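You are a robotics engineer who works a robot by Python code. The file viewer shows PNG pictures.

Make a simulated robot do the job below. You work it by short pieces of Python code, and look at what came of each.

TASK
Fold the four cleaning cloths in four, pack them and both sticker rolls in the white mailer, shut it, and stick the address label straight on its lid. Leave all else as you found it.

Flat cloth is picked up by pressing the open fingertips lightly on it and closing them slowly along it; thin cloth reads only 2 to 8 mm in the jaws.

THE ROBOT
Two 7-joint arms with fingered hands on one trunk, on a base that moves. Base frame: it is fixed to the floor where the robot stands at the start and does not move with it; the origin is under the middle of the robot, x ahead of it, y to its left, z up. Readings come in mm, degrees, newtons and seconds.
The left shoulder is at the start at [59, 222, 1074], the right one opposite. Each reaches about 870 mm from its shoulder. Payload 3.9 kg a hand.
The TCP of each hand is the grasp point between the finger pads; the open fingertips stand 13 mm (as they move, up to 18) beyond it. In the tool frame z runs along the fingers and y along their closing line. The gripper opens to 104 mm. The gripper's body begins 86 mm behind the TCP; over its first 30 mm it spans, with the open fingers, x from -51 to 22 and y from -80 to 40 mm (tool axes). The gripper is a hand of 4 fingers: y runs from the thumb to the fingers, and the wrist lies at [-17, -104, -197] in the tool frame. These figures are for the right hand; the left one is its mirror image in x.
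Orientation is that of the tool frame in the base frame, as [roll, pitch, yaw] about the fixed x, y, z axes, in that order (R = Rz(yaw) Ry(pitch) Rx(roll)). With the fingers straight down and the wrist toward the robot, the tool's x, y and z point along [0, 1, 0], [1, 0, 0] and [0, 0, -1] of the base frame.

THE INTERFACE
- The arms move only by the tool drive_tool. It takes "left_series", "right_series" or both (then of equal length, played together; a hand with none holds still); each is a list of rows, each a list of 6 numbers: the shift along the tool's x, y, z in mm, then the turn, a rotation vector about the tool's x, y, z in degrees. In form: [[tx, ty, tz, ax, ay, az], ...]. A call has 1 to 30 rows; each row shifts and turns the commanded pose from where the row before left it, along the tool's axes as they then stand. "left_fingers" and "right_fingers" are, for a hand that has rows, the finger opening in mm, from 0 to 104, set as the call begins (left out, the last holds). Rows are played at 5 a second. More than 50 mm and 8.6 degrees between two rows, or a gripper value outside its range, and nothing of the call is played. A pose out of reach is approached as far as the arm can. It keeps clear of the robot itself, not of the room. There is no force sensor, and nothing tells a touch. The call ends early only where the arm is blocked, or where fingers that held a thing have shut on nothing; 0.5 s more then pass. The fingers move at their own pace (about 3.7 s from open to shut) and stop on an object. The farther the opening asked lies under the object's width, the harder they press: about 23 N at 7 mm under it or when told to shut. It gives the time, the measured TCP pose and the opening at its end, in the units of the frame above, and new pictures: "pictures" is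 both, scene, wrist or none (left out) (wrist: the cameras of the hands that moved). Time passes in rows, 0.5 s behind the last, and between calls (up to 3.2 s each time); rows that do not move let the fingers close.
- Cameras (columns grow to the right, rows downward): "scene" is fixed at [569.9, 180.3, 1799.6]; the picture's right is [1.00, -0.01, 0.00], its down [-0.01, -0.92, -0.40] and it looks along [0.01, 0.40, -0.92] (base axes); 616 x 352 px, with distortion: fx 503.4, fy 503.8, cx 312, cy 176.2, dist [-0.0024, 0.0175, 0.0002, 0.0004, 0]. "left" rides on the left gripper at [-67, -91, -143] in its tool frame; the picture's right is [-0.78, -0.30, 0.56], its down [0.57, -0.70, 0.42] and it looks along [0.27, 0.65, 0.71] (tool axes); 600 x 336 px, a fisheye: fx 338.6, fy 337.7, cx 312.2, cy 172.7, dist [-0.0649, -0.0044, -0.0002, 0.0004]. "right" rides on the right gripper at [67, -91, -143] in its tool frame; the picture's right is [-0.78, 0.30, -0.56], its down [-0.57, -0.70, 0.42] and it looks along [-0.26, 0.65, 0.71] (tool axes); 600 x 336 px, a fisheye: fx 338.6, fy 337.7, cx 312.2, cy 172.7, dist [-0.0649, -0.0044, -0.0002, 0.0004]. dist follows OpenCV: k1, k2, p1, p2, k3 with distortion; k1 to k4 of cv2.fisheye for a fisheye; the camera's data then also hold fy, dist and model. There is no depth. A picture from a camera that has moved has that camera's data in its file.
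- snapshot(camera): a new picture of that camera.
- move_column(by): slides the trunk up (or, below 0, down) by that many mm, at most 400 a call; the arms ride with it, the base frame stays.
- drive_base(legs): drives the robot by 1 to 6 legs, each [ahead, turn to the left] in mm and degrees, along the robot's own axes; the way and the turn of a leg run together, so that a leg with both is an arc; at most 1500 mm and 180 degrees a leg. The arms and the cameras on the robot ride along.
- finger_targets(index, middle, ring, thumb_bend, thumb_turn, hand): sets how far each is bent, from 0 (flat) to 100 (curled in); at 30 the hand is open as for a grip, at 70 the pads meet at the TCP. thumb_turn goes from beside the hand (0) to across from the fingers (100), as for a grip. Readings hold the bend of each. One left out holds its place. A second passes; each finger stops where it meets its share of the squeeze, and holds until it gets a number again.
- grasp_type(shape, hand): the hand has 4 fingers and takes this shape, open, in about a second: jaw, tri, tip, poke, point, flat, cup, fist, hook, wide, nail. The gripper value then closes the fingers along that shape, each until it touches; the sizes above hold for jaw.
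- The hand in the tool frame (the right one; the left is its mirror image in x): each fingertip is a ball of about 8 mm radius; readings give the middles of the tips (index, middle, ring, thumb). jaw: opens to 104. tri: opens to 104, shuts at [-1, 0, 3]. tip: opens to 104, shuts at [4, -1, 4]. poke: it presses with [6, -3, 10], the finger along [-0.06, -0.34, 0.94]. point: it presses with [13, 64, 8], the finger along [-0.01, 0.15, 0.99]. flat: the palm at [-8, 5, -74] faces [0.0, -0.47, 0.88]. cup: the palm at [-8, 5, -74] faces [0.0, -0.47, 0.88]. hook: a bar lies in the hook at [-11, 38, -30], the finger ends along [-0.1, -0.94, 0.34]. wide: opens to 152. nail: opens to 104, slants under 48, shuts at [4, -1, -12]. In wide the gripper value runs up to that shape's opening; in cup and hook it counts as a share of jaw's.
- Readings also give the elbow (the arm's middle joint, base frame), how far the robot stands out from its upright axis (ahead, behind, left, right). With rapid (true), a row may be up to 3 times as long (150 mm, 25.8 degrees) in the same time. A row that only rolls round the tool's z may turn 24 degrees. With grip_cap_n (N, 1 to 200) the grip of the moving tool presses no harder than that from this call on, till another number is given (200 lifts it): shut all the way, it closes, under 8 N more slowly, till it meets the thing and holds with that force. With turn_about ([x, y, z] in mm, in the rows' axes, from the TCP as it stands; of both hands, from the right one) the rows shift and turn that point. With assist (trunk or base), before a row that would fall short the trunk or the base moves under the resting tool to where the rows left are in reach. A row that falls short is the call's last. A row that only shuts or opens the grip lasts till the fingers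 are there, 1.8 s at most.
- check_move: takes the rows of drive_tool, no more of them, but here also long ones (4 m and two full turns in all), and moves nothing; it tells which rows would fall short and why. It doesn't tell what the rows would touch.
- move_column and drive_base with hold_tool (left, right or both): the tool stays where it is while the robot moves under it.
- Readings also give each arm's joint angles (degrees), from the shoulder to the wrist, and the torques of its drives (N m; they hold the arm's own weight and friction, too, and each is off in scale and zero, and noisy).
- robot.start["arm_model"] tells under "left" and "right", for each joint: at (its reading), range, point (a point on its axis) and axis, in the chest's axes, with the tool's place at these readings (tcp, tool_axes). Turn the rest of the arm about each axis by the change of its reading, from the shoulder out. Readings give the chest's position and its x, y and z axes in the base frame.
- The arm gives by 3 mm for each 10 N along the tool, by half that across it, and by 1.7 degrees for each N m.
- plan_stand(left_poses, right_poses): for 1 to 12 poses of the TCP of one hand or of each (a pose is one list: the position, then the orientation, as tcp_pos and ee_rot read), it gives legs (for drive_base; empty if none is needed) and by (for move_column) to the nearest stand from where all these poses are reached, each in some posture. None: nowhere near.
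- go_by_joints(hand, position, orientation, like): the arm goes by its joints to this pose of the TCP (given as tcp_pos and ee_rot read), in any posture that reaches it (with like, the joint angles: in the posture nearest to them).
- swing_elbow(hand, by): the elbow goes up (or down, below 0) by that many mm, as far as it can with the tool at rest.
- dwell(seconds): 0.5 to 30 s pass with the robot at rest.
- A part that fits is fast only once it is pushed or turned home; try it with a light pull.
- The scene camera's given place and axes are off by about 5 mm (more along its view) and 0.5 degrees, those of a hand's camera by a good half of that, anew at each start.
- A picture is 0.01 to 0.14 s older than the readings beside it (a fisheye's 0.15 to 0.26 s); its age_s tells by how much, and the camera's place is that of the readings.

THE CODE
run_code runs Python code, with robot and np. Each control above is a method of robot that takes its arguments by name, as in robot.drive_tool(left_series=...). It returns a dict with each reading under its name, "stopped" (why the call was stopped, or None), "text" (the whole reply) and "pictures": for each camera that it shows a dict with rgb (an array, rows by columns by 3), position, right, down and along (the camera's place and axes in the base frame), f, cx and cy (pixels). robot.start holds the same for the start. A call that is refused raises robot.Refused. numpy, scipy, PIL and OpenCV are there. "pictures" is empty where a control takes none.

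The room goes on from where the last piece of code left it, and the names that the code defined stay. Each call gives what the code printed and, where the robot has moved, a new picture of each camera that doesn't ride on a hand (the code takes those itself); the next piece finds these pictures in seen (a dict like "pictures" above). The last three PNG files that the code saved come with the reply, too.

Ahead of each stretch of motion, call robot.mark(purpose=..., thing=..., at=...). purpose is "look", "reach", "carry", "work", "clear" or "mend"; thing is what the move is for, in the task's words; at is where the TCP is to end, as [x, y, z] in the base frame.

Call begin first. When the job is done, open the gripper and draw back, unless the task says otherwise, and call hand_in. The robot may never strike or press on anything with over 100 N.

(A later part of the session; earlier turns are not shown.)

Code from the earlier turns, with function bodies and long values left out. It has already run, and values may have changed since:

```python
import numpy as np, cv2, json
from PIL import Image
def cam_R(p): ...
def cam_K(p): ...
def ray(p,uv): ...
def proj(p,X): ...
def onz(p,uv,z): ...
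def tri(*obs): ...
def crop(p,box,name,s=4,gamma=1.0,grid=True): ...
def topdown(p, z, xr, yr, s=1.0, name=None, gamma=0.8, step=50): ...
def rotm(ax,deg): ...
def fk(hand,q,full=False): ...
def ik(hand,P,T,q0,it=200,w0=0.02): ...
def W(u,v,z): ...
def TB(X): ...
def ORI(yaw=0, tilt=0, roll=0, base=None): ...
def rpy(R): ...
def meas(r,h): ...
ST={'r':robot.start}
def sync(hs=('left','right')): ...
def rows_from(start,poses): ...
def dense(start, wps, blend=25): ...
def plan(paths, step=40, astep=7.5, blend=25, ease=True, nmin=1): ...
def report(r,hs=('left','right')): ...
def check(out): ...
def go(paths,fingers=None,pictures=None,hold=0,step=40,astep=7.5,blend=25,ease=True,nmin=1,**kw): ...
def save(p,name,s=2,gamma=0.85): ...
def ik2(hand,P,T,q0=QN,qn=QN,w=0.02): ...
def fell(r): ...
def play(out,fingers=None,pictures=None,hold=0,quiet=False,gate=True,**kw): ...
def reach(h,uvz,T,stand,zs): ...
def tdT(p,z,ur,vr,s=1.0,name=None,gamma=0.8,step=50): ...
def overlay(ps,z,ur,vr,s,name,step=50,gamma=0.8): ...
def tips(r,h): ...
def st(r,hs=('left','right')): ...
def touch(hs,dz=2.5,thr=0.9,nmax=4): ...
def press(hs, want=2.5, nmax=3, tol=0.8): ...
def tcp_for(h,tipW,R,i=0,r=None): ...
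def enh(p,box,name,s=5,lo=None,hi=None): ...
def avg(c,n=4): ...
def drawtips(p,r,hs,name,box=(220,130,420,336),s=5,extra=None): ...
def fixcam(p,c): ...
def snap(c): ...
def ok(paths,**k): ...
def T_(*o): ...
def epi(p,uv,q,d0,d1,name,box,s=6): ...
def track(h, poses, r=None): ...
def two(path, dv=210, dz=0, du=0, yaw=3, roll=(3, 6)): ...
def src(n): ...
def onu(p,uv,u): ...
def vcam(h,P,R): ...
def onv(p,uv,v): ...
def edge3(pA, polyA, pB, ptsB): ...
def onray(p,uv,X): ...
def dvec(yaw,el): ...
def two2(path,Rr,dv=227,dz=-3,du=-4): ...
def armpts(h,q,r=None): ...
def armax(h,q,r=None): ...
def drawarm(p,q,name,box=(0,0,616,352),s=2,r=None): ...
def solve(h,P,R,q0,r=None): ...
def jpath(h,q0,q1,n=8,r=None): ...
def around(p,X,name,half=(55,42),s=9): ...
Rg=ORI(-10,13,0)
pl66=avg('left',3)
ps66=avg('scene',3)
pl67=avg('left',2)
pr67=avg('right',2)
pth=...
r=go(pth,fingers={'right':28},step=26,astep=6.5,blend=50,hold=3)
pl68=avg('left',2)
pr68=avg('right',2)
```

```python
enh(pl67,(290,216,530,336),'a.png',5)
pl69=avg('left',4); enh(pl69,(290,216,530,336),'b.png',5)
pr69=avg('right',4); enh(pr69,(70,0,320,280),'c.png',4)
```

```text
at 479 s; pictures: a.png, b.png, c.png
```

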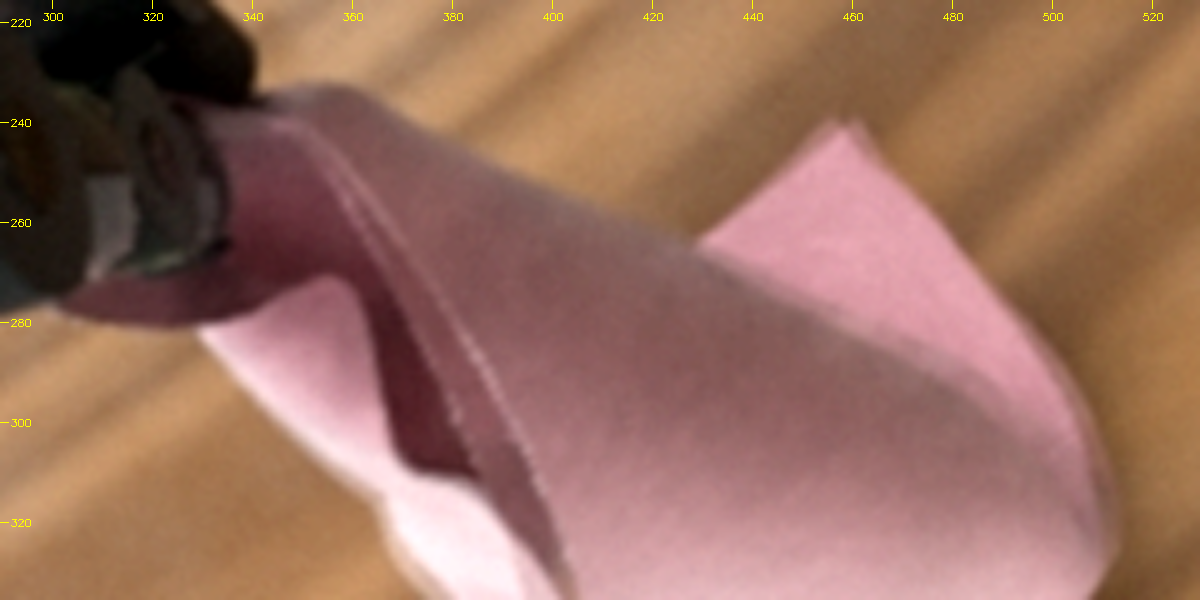

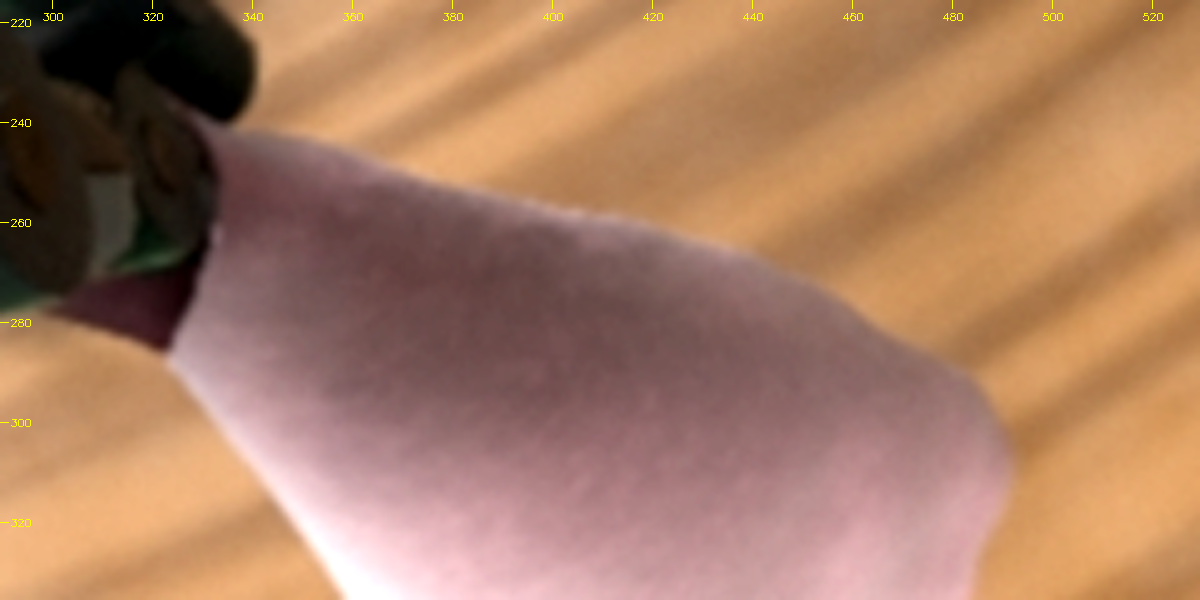

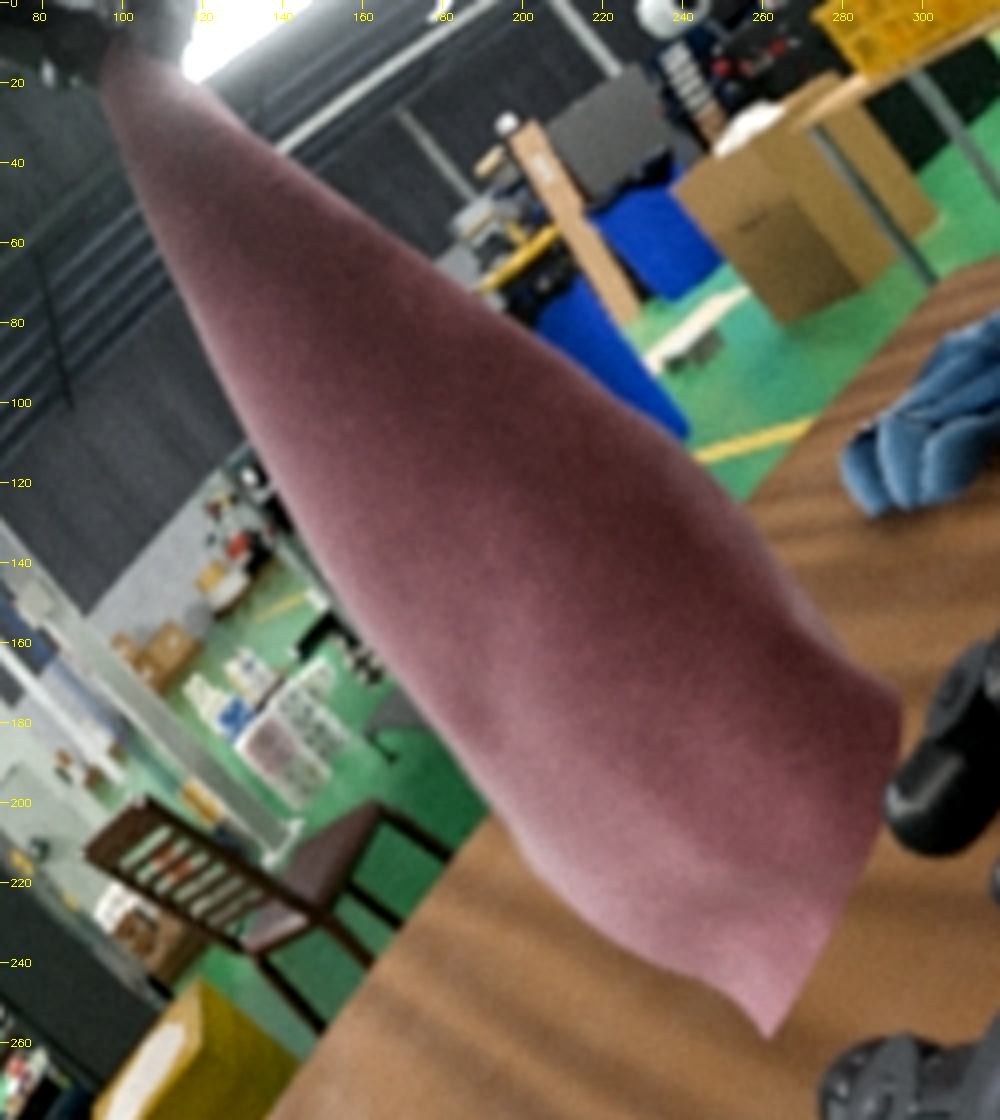

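```python
print(TB(pr69['position']))
for nm,uv in [('top',(105,15)),('bottom',(261,258)),('bump',(293,176)),('bump2',(240,113)),('leftbump',(205,218)),('kink',(248,246))]:
    print(nm,[tuple(TB(onv(pr69,uv,v)).round()) for v in (940,970,1000,1030)])
print(TB(tri((pr69,(293,176)),(pl69,(492,308)))[0]),tri((pr69,(293,176)),(pl69,(492,308)))[1])
ps69=avg('scene',2); enh(ps69,(300,0,440,70),'a.png',7)
print(proj(ps69,W(760,1000,822)),proj(ps69,W(760,950,822)),proj(ps69,W(760,900,900)))
```

```text
[ 618.7  665.9 1059.1]
top [(array([ 863.,  821., 1146.]),), (array([ 880.,  849., 1155.]),), (array([ 897.,  877., 1165.]),), (array([ 914.,  905., 1174.]),)]
bottom [(array([813., 829., 876.]),), (array([825., 858., 856.]),), (array([836., 886., 836.]),), (array([847., 915., 816.]),)]
bump [(array([901., 816., 898.]),), (array([922., 843., 881.]),), (array([943., 870., 863.]),), (array([964., 897., 846.]),)]
bump2 [(array([903., 816., 986.]),), (array([924., 843., 978.]),), (array([945., 870., 970.]),), (array([966., 897., 962.]),)]
leftbump [(array([807., 830., 948.]),), (array([818., 859., 936.]),), (array([828., 887., 924.]),), (array([839., 916., 912.]),)]
kink [(array([814., 829., 896.]),), (array([825., 857., 878.]),), (array([837., 886., 860.]),), (array([848., 915., 842.]),)]
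[747.6 924.5 907.5] [[-7.7, 11.0], [-0.8, -10.6]]
[[320.5  -4.3]] [[323.9  11.2]] [[328.4   4.2]]
at 483 s; pictures: a.png
```

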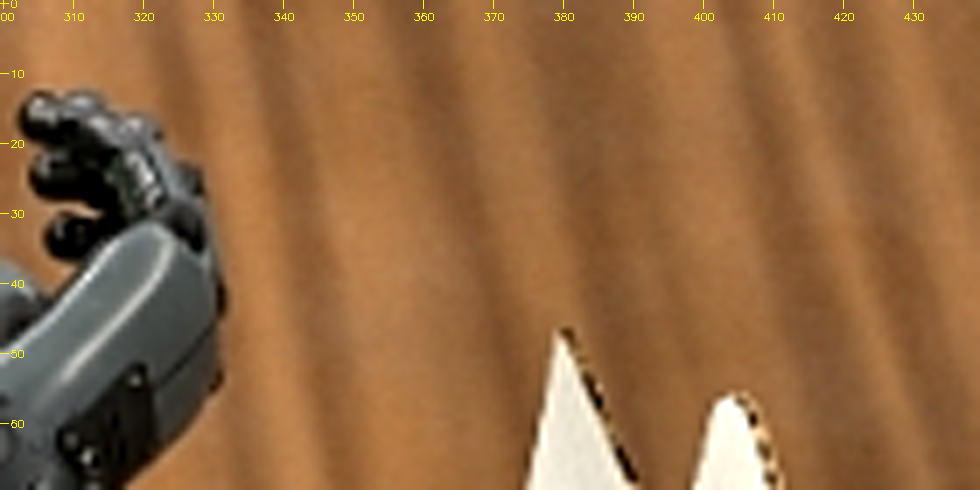

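```python
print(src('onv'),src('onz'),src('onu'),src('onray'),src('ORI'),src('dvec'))
for nm,uv in [('top',(105,15)),('bottom',(261,258)),('bump',(293,176)),('bump2',(240,113)),('leftbump',(205,218)),('kink',(248,246))]:
    print(nm,[list(np.round(onv(pr69,uv,v))) for v in (940,970,1000,1030)])
```

```text
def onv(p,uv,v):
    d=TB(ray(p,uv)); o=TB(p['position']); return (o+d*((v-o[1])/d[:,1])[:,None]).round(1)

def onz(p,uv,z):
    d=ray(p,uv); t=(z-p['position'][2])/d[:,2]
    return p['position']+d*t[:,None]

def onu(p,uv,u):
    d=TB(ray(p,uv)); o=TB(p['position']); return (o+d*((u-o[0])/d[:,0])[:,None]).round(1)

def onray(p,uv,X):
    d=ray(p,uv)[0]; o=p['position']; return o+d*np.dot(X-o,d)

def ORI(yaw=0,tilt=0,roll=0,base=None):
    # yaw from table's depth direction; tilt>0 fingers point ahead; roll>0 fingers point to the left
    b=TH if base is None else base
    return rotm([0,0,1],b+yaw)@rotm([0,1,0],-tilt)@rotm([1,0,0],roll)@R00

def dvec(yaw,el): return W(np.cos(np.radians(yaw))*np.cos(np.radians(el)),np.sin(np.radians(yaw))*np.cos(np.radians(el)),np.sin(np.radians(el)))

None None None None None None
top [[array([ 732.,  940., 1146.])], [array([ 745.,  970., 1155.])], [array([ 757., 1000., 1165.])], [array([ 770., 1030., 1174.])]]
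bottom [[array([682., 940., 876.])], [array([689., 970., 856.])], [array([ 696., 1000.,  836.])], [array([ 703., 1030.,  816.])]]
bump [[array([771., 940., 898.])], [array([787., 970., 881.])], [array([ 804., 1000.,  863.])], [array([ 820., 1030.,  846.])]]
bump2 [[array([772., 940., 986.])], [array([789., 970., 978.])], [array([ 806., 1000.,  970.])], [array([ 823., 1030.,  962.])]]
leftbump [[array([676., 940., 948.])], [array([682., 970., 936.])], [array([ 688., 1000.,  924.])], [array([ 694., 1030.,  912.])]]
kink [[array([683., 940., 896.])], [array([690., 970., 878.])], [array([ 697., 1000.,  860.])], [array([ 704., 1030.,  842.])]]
at 483 s; pictures: none, as the robot has not moved
```

```python
robot.mark(purpose='work',thing='pink cloth',at=list(map(float,W(760,1000,1165))))
for y in (-120,-140,-155):
    for t in (0,10,20):
        pth={'left':[(W(760,1000,1163),ORI(y/2,t/2+4,-2)),(W(760,1000,1165),ORI(y,t,0))]}
        print(y,t,ok(pth), track('left',plan(pth)['left'])[-1].round())
```

```text
-120 0 ok [ 67.  51. -61. 100. 114. -75. -63.   0.   0.]
-120 10 ok [ 65.  51. -59.  95. 124. -74. -71.   0.   0.]
-120 20 ok [ 63.  51. -58.  89. 133. -75. -78.   0.   0.]
-140 0 ok [ 70.  44. -61.  91. 117. -88. -80.   0.   0.]
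-140 10 ok [ 69.  42. -60.  83. 125. -91. -86.   0.   0.]
-140 20 ok [ 68.  39. -59.  74. 133. -95. -91.   0.   0.]
-155 0 ok [ 72.  39. -63.  85. 118. -97. -92.   0.   0.]
-155 10 ok [  72.   35.  -61.   75.  124. -102.  -97.    0.    0.]
-155 20 ok [  72.   31.  -60.   63.  130. -109. -100.    0.    0.]
at 485 s; pictures: scene
```

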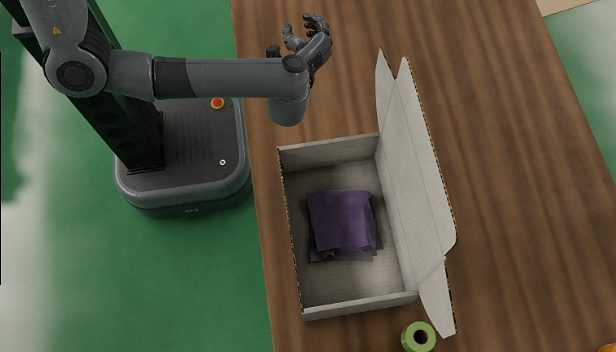

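```python
pth={'left':[(W(760,1000,1163),ORI(-58,6,-2)),(W(760,1000,1165),ORI(-115,4,0))]}
r=go(pth,astep=7,hold=2)
pl70=avg('left',2); pr70=avg('right',2); ps70=avg('scene',2)
crop(pl70,(0,0,600,336),'a.png',2,0.8); enh(pr70,(70,0,380,280),'b.png',4)
```

```text
left uvz [ 759.5 1000.7 1166.4] err [-0.5  0.7  1.4] aerr [-0.4  0.2 -0.2] gap 0.0 q [ 66.  54. -61. 101. 118. -70. -62.]
t 492.3
at 492 s; pictures: scene, a.png, b.png
```

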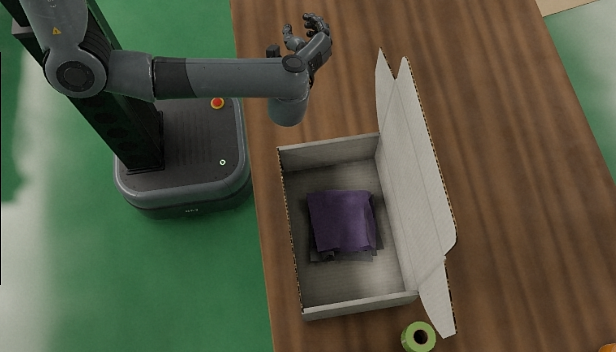

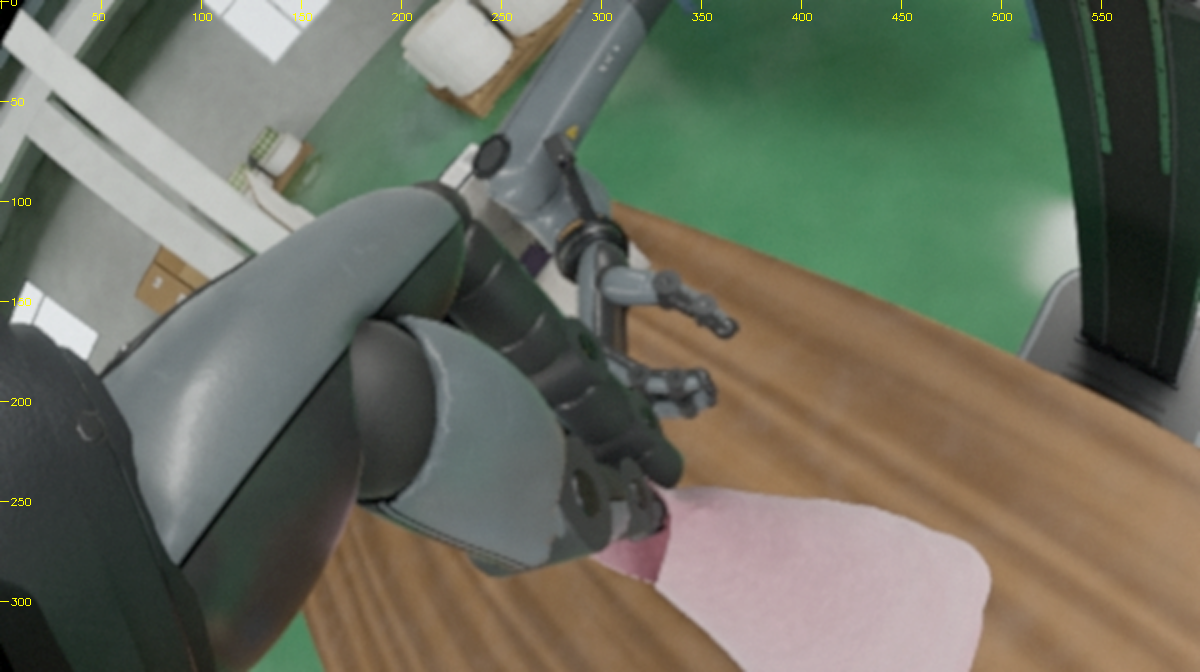

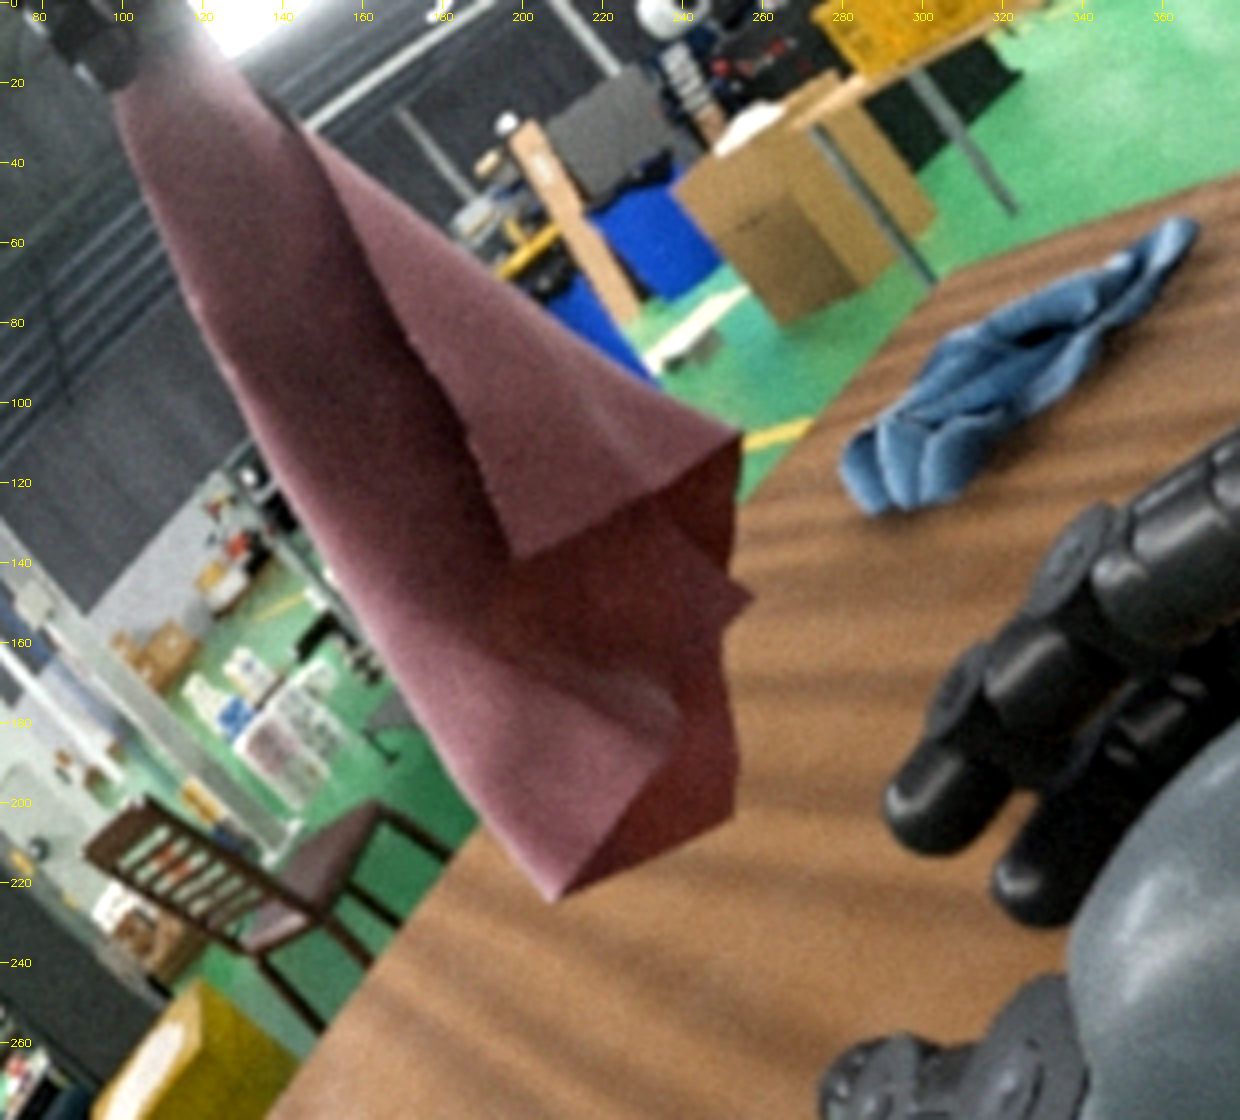

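```python
pr71=avg('right',3); enh(pr71,(70,0,380,280),'b.png',4)
PL=meas(ST['r'],'left')[0]
for nm,uv in [('R',(198,139)),('Rfold',(254,107)),('L',(257,149)),('D',(253,204)),('bump',(208,224))]:
    print(nm,[(list(onv(pr70,uv,v)[0].round()),round(np.linalg.norm(W(*onv(pr70,uv,v)[0])-PL))) for v in (940,960,980,1000,1020,1050)])
ps71=avg('scene',3); enh(ps71,(280,0,420,70),'a.png',7)
```

```text
R [([np.float64(723.0), np.float64(940.0), np.float64(999.0)], 181), ([np.float64(731.0), np.float64(960.0), np.float64(995.0)], 179), ([np.float64(738.0), np.float64(980.0), np.float64(991.0)], 178), ([np.float64(746.0), np.float64(1000.0), np.float64(986.0)], 181), ([np.float64(754.0), np.float64(1020.0), np.float64(982.0)], 186), ([np.float64(765.0), np.float64(1050.0), np.float64(975.0)], 197)]
Rfold [([np.float64(788.0), np.float64(940.0), np.float64(979.0)], 199), ([np.float64(801.0), np.float64(960.0), np.float64(973.0)], 202), ([np.float64(813.0), np.float64(980.0), np.float64(968.0)], 207), ([np.float64(826.0), np.float64(1000.0), np.float64(962.0)], 215), ([np.float64(838.0), np.float64(1020.0), np.float64(956.0)], 226), ([np.float64(856.0), np.float64(1050.0), np.float64(947.0)], 245)]
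L [([np.float64(760.0), np.float64(940.0), np.float64(949.0)], 226), ([np.float64(771.0), np.float64(960.0), np.float64(941.0)], 230), ([np.float64(781.0), np.float64(980.0), np.float64(933.0)], 236), ([np.float64(791.0), np.float64(1000.0), np.float64(925.0)], 244), ([np.float64(802.0), np.float64(1020.0), np.float64(916.0)], 254), ([np.float64(817.0), np.float64(1050.0), np.float64(904.0)], 273)]
D [([np.float64(717.0), np.float64(940.0), np.float64(917.0)], 260), ([np.float64(724.0), np.float64(960.0), np.float64(907.0)], 265), ([np.float64(732.0), np.float64(980.0), np.float64(897.0)], 272), ([np.float64(739.0), np.float64(1000.0), np.float64(886.0)], 281), ([np.float64(746.0), np.float64(1020.0), np.float64(876.0)], 291), ([np.float64(757.0), np.float64(1050.0), np.float64(860.0)], 310)]
bump [([np.float64(673.0), np.float64(940.0), np.float64(943.0)], 247), ([np.float64(677.0), np.float64(960.0), np.float64(934.0)], 250), ([np.float64(681.0), np.float64(980.0), np.float64(926.0)], 254), ([np.float64(685.0), np.float64(1000.0), np.float64(917.0)], 260), ([np.float64(689.0), np.float64(1020.0), np.float64(909.0)], 268), ([np.float64(695.0), np.float64(1050.0), np.float64(896.0)], 282)]
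at 492 s; pictures: b.png, a.png
```

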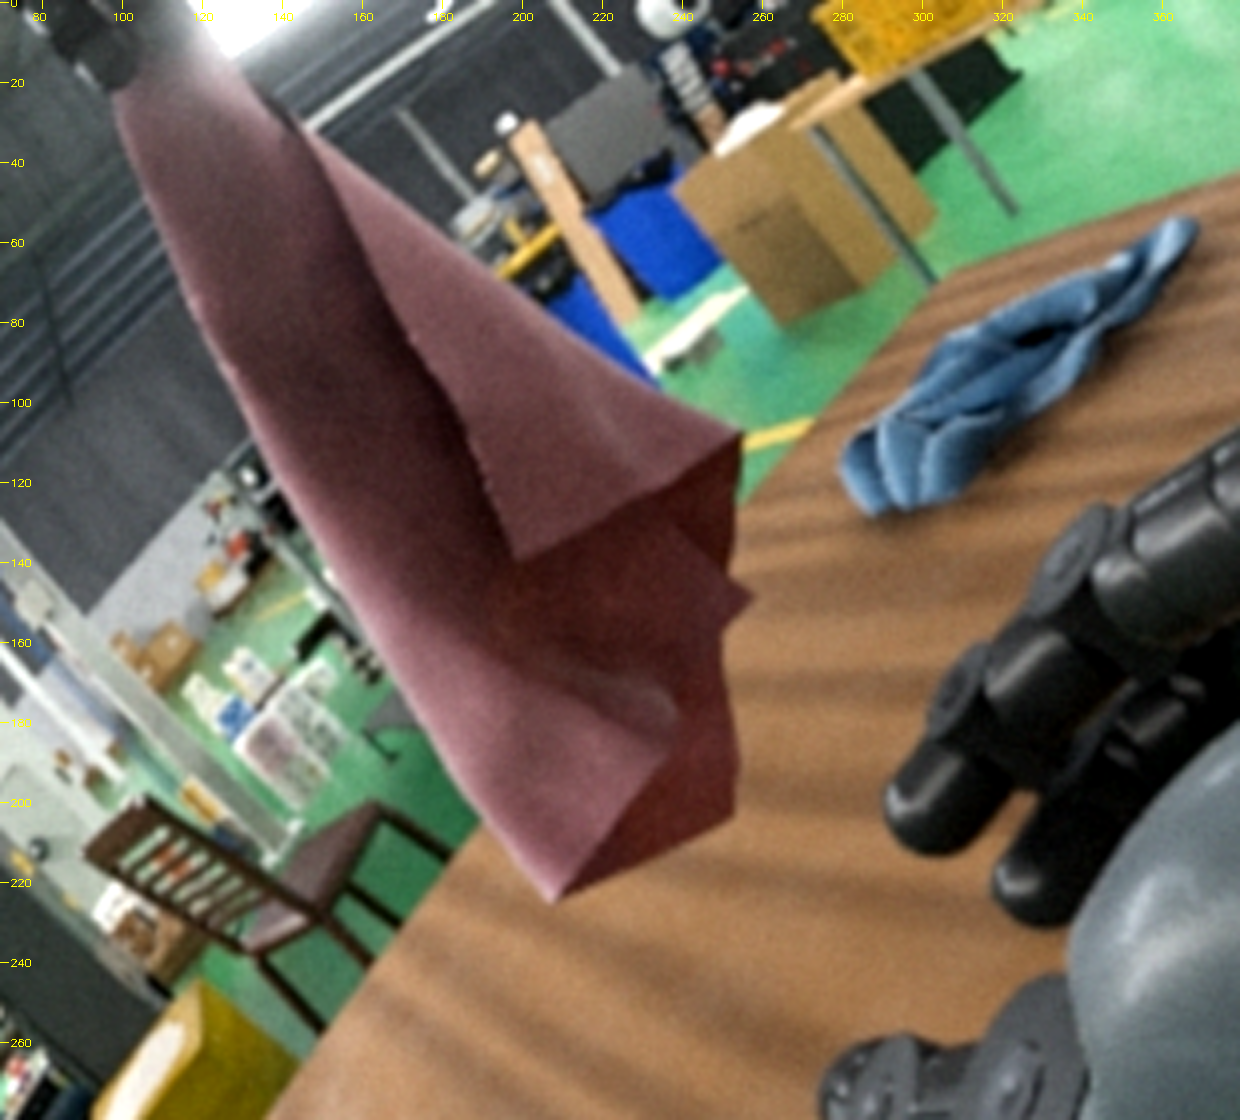

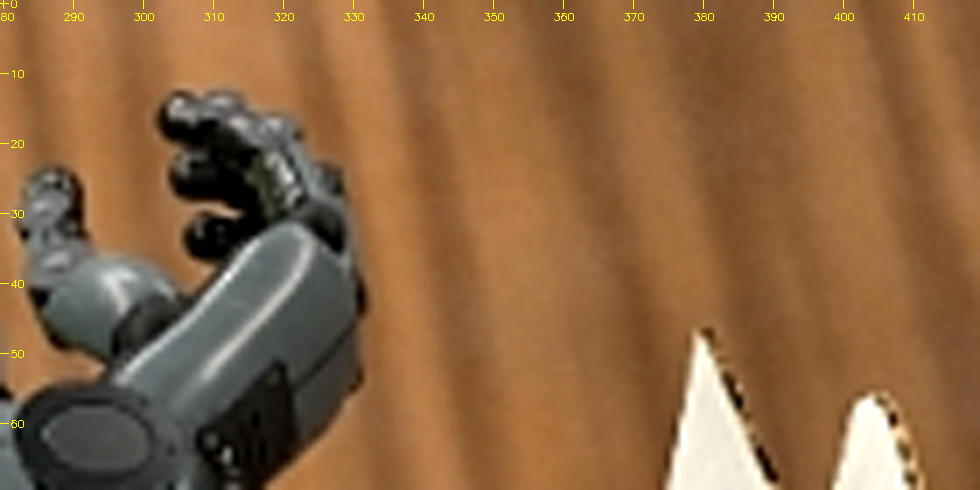

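```python
HL70=meas(ST['r'],'left')
robot.mark(purpose='reach',thing='pink cloth',at=list(map(float,W(780,975,1000))))
pth={'left':[(W(760,1000,1165),ORI(-50,4,0))],'right':[(W(740,855,985),ORI(5,0,76))]}
print(ok(pth))
r=go(pth,astep=6.5,hold=2)
pl72=avg('left',2); pr72=avg('right',3); HL72=meas(r,'left')
crop(pl72,(0,0,600,336),'a.png',2,0.8); enh(pr72,(70,0,400,300),'b.png',3)
```

```text
ok
left uvz [ 759.8 1000.9 1165.9] err [-0.2  0.9  0.9] aerr [-0.2 -0.3 -0.2] gap 0.0 q [ 59.  68. -71. 130.  53. -46.  37.]
right uvz [740.5 855.3 986. ] err [0.5 0.3 1. ] aerr [-0.2 -0.3 -0.2] gap 27.1 q [ -6.  19.  -5.  93.  98. -54.  -6.]
t 495.4
at 496 s; pictures: scene, a.png, b.png
```

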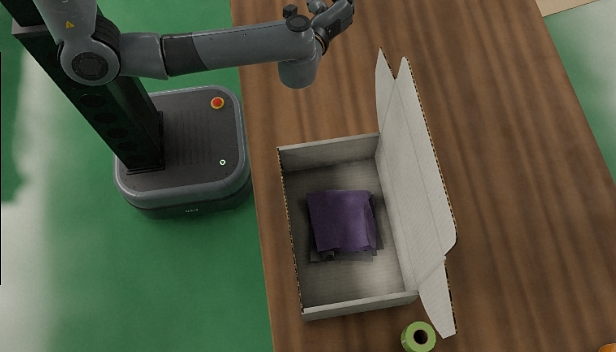

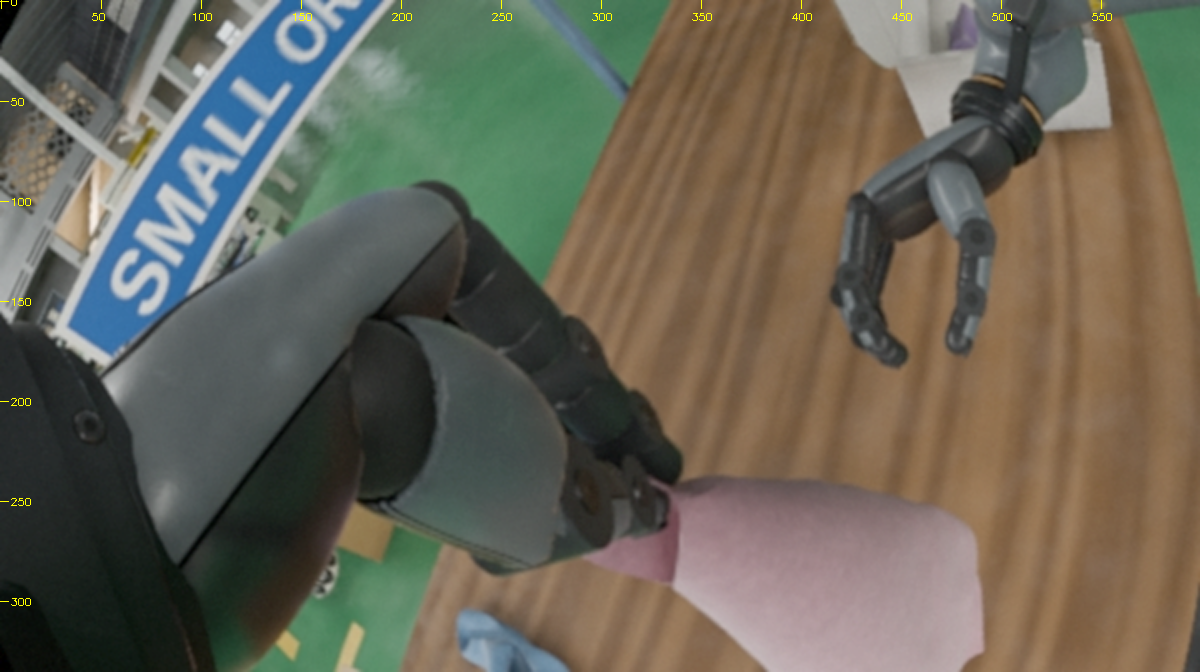

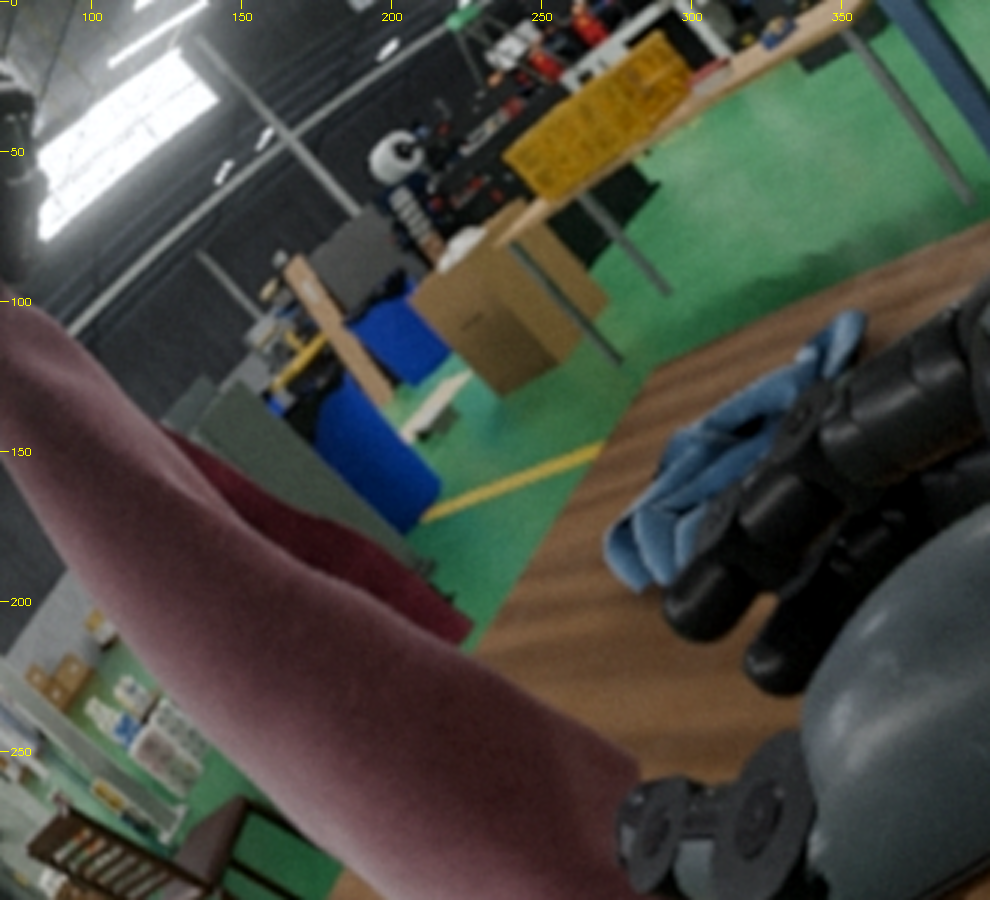

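```python
pr73=avg('right',3); pl73=avg('left',2)
enh(pr73,(30,60,330,336),'b.png',4)
def moved(p,Hfrom,Hto):
    # camera p as it would stand if the holder frame Hfrom were carried to Hto
    q=dict(p); Rm=Hto[1]@Hfrom[1].T
    q['position']=Hto[0]+Rm@(np.array(p['position'])-Hfrom[0])
    for k in ('right','down','along'): q[k]=Rm@np.array(p[k])
    return q
p70m=moved(pr70,HL70,HL72)
X=T_((p70m,(198,139)),(pr72,(227,208)))
```

```text
[774.9 967.7 991.3] [[0.1, 0.3], [-0.3, -0.2]] dist to right 118 to left 178
at 496 s; pictures: b.png
```

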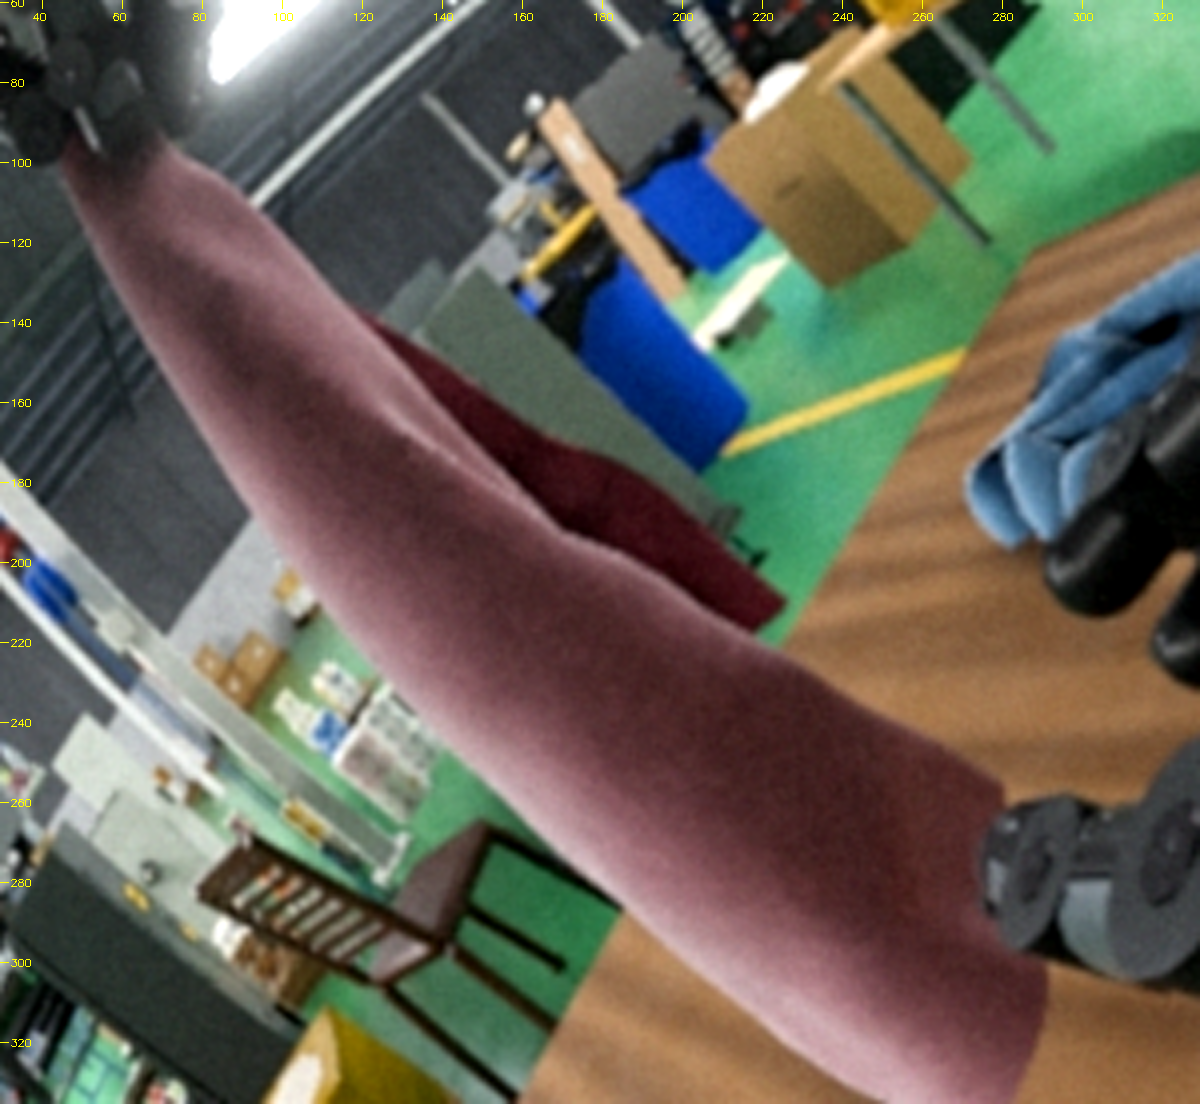

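```python
def line3(pA,a0,a1,pB,b0,b1):
    nA=np.cross(ray(pA,a0)[0],ray(pA,a1)[0]); nB=np.cross(ray(pB,b0)[0],ray(pB,b1)[0])
    nA/=np.linalg.norm(nA); nB/=np.linalg.norm(nB)
    d=np.cross(nA,nB); s=np.linalg.norm(d); d/=s
    X,_=tri((pA,a0),(pB,b0))
    if np.dot(np.ravel(proj(pA,X+d*5))-np.array(a0),np.array(a1)-np.array(a0))<0: d=-d
    dt=TB(d*1000)/1000
    print('dir',dt.round(2),'az',round(np.degrees(np.arctan2(dt[1],dt[0]))),'el',round(np.degrees(np.arcsin(dt[2]))),'cond',round(s,2)); return d
d1=line3(p70m,(198,139),(225,126),pr73,(226.5,209.5),(218,218))
d2=line3(p70m,(198,139),(188,112),pr73,(226.5,209.5),(195,182))
print(np.degrees(np.arccos(d1@d2)))
edge3(p70m,[(198,139),(188,112),(180,95),(170,80),(158,52),(146,32)],pr73,[(210,196),(195,182),(180,173),(165,170),(140,152),(120,138)])
```

```text
dir [ 0.6  0.8 -0.3] az 53 el -20 cond 0.15
dir [0.2 0.4 0.9] az 67 el 66 cond 0.92
87.06081417114598
(210, 196) [192. 123.] [ 776.3  975.6 1006.8] [[0.0, 0.0], [-0.0, -0.0]]
(195, 182) [186. 107.] [ 779.2  981.1 1023. ] [[-0.1, -0.1], [0.2, 0.1]]
(180, 173) [179.  94.] [ 778.6  987.6 1037.3] [[0.0, 0.1], [-0.1, -0.1]]
(165, 170) [173.  85.] [ 774.   994.8 1048.4] [[0.1, 0.1], [-0.1, -0.1]]
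(140, 152) [162.  62.] [ 774.1 1005.1 1075. ] [[-0.1, -0.1], [0.1, 0.1]]
(120, 138) [153.  44.] [ 773.1 1013.6 1097.7] [[-0.1, -0.1], [0.1, 0.1]]
at 496 s; pictures: none, as the robot has not moved
```

```python
edge3(p70m,[(98,22),(110,58),(130,100),(150,138),(170,172),(190,204),(208,224)],pl73,[(400,240),(420,242),(440,246),(460,252),(478,260),(487,275)])
crop(pl73,(300,100,540,336),'a.png',4,0.8)
for z in (990,):
    for uv in [(165,193),(190,205),(220,218),(250,238)]: print(uv,onu(pr73,uv,750)[0],onu(pr73,uv,760)[0],onu(pr73,uv,770)[0])
print(proj(pl73,X))
```

```text
(400, 240) [116.  71.] [ 740.   979.2 1104.1] [[0.1, -0.1], [0.2, -0.2]]
(420, 242) [128.  96.] [ 737.7  971.  1074.3] [[-0.0, 0.1], [-0.1, 0.1]]
(440, 246) [144. 127.] [ 733.6  962.7 1037.7] [[-0.1, 0.1], [-0.1, 0.1]]
(460, 252) [165. 164.] [726.5 954.8 992.9] [[-0.0, 0.1], [-0.0, 0.0]]
(478, 260) [186. 197.] [715.4 950.7 949.1] [[0.1, -0.0], [0.1, -0.1]]
(487, 275) [176. 182.] [699.5 969.  962.6] [[0.0, -0.0], [0.1, -0.1]]
(165, 193) [ 750.   971.9 1040.5] [ 760.   999.7 1035.3] [ 770.  1027.4 1030.2]
(190, 205) [ 750.   954.8 1022.7] [ 760.   980.6 1015.6] [ 770.  1006.5 1008.4]
(220, 218) [ 750.   935.3 1004.3] [760.  958.9 995.1] [770.  982.6 985.8]
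(250, 238) [750.  927.9 979.3] [760.  950.7 967.3] [770.  973.5 955.3]
[[412.9 260.8]]
at 496 s; pictures: a.png
```

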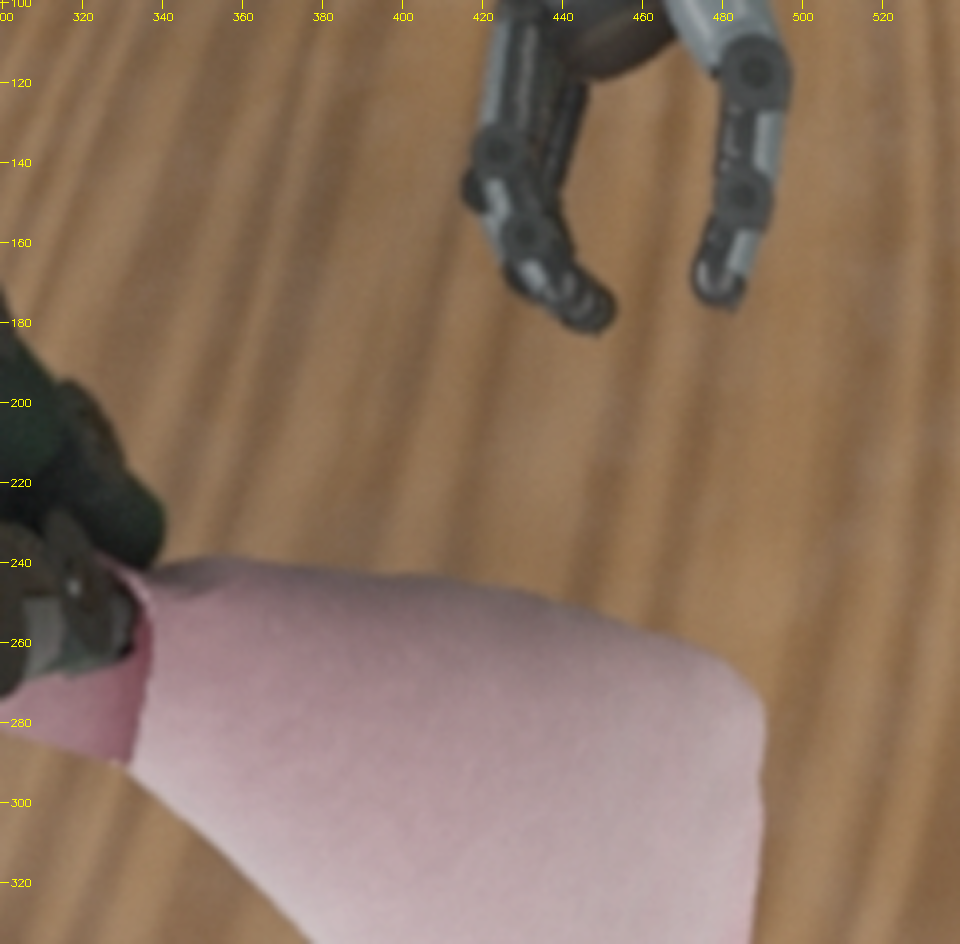

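```python
Rp=ORI(-10,0,70)
r=go({'right':[(W(768,895,1012),ORI(-4,0,73)),(W(778,942,1015),Rp)]},step=[26,20],astep=6,blend=20,hold=1)
pr74=avg('right',3); pl74=avg('left',2)
drawtips(pr74,r,['right'],'a.png',(200,150,400,320),5)
crop(pl74,(300,100,540,336),'b.png',4,0.8)
print(proj(pr74,X))
```

```text
right uvz [ 778.   943.1 1016.1] err [0.  1.1 1.1] aerr [-0.2 -0.1  0.1] gap 27.1 q [ -9.  11. -21. 105.  55. -29.  27.]
t 497.8
[[297.9 273.2]]
at 498 s; pictures: scene, a.png, b.png
```

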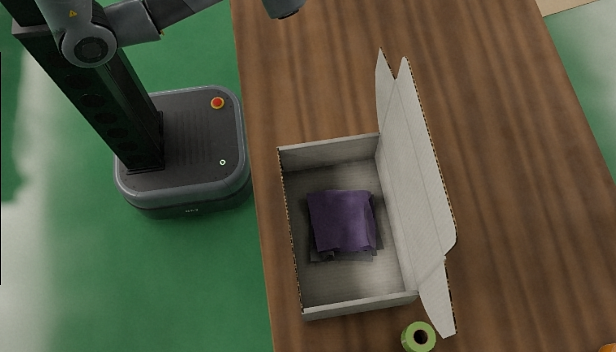

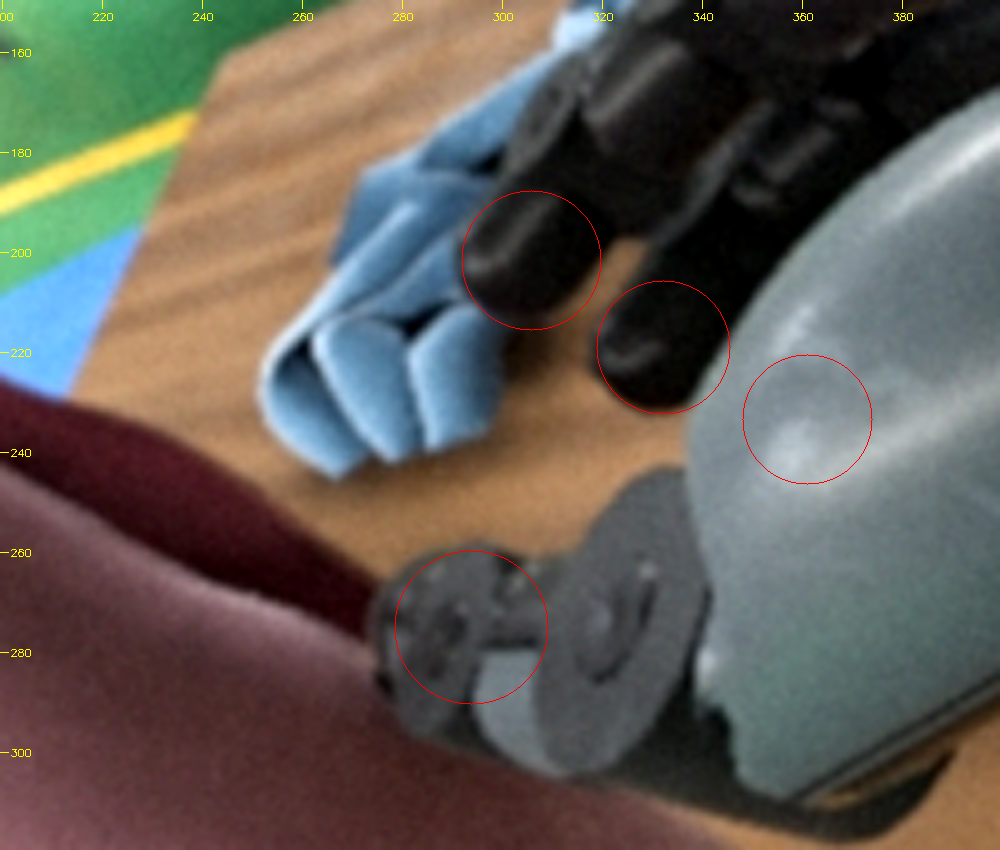

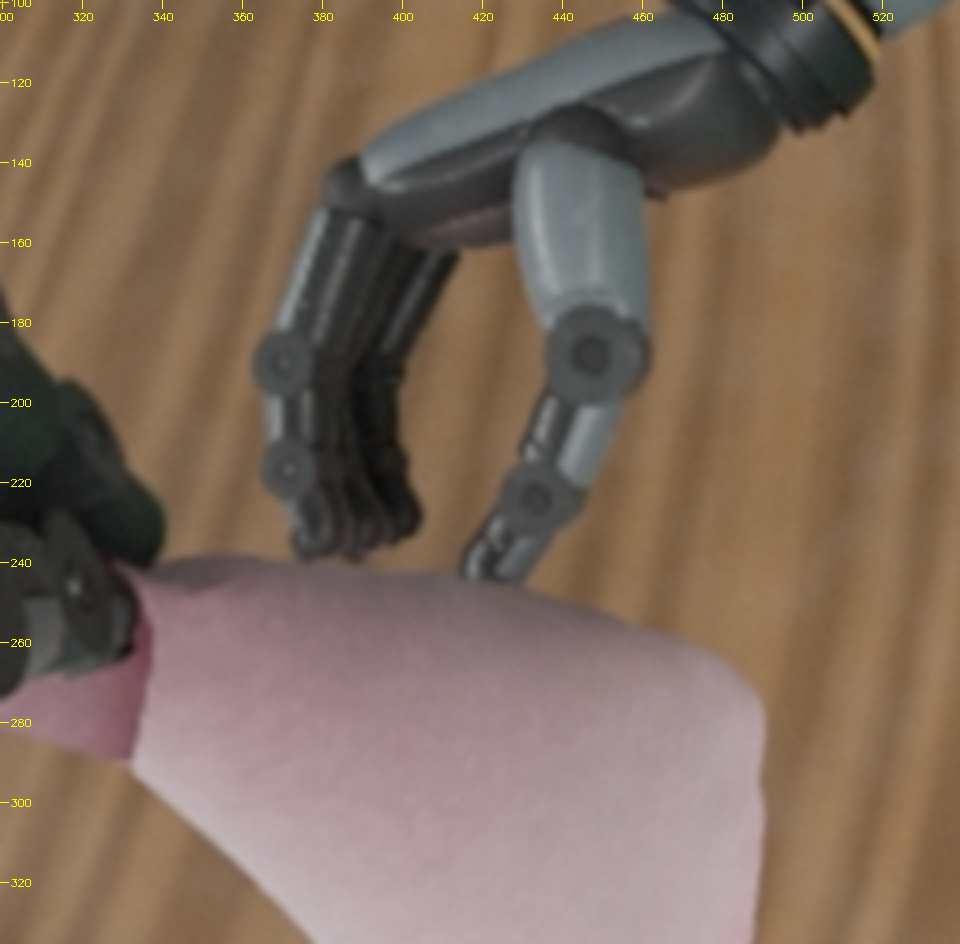

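```python
hem=[(774.9,967.7,991.3),(776.3,975.6,1006.8),(779.2,981.1,1023),(778.6,987.6,1037.3),(774,994.8,1048.4),(774.1,1005.1,1075),(773.1,1013.6,1097.7)]
def mark_pts(p,Xs,box,name,s=4,lo=None,hi=None):
    im=enh(p,box,name,s,lo,hi).copy()
    for Xx in Xs:
        uv=np.ravel(proj(p,Xx)); cv2.circle(im,(int((uv[0]-box[0]+.5)*s),int((uv[1]-box[1]+.5)*s)),4,(0,255,0),1)
    Image.fromarray(im).save(name)
mark_pts(pr74,[W(*h) for h in hem],(60,140,330,336),'a.png',4)
edge3(pr73,[(226.5,209.5),(210,196),(195,182),(180,173),(165,170),(140,152),(120,138)],pr74,[(273,264),(255,251),(235,238),(215,231),(200,225)])
```

```text
(273, 264) [215. 200.] [780.2 983.2 998.8] [[0.0, -0.0], [0.0, 0.0]]
(255, 251) [202. 189.] [ 782.2  987.9 1012.3] [[0.0, -0.0], [0.0, 0.0]]
(235, 238) [189. 178.] [ 782.8  992.2 1027. ] [[0.0, 0.1], [0.0, -0.1]]
(215, 231) [180. 173.] [ 787.5 1007.3 1033.1] [[0.0, 0.0], [0.0, -0.0]]
(200, 225) [162. 168.] [ 773.2  993.7 1052. ] [[0.0, -0.1], [-0.0, 0.2]]
at 498 s; pictures: a.png
```

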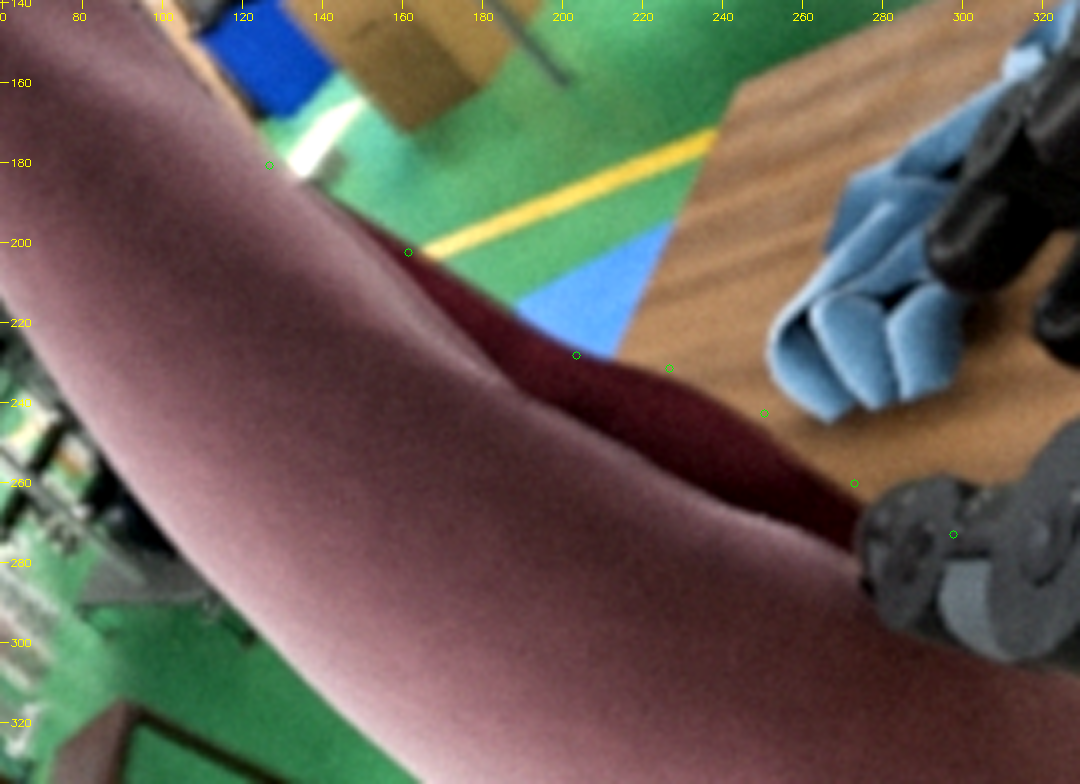

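```python
r=go({'right':[(W(786.5,989,997.5),Rp)]},step=14,hold=1)
pr75=avg('right',3); pl75=avg('left',2)
drawtips(pr75,r,['right'],'a.png',(200,150,400,320),5)
enh(pr75,(240,170,380,300),'b.png',7,5,110)
```

```text
right uvz [786.8 989.1 997.7] err [0.3 0.1 0.2] aerr [-0.1 -0.2  0.1] gap 27.1 q [ -3.  13. -31.  98.  46. -18.  39.]
t 500.1
at 500 s; pictures: scene, a.png, b.png
```

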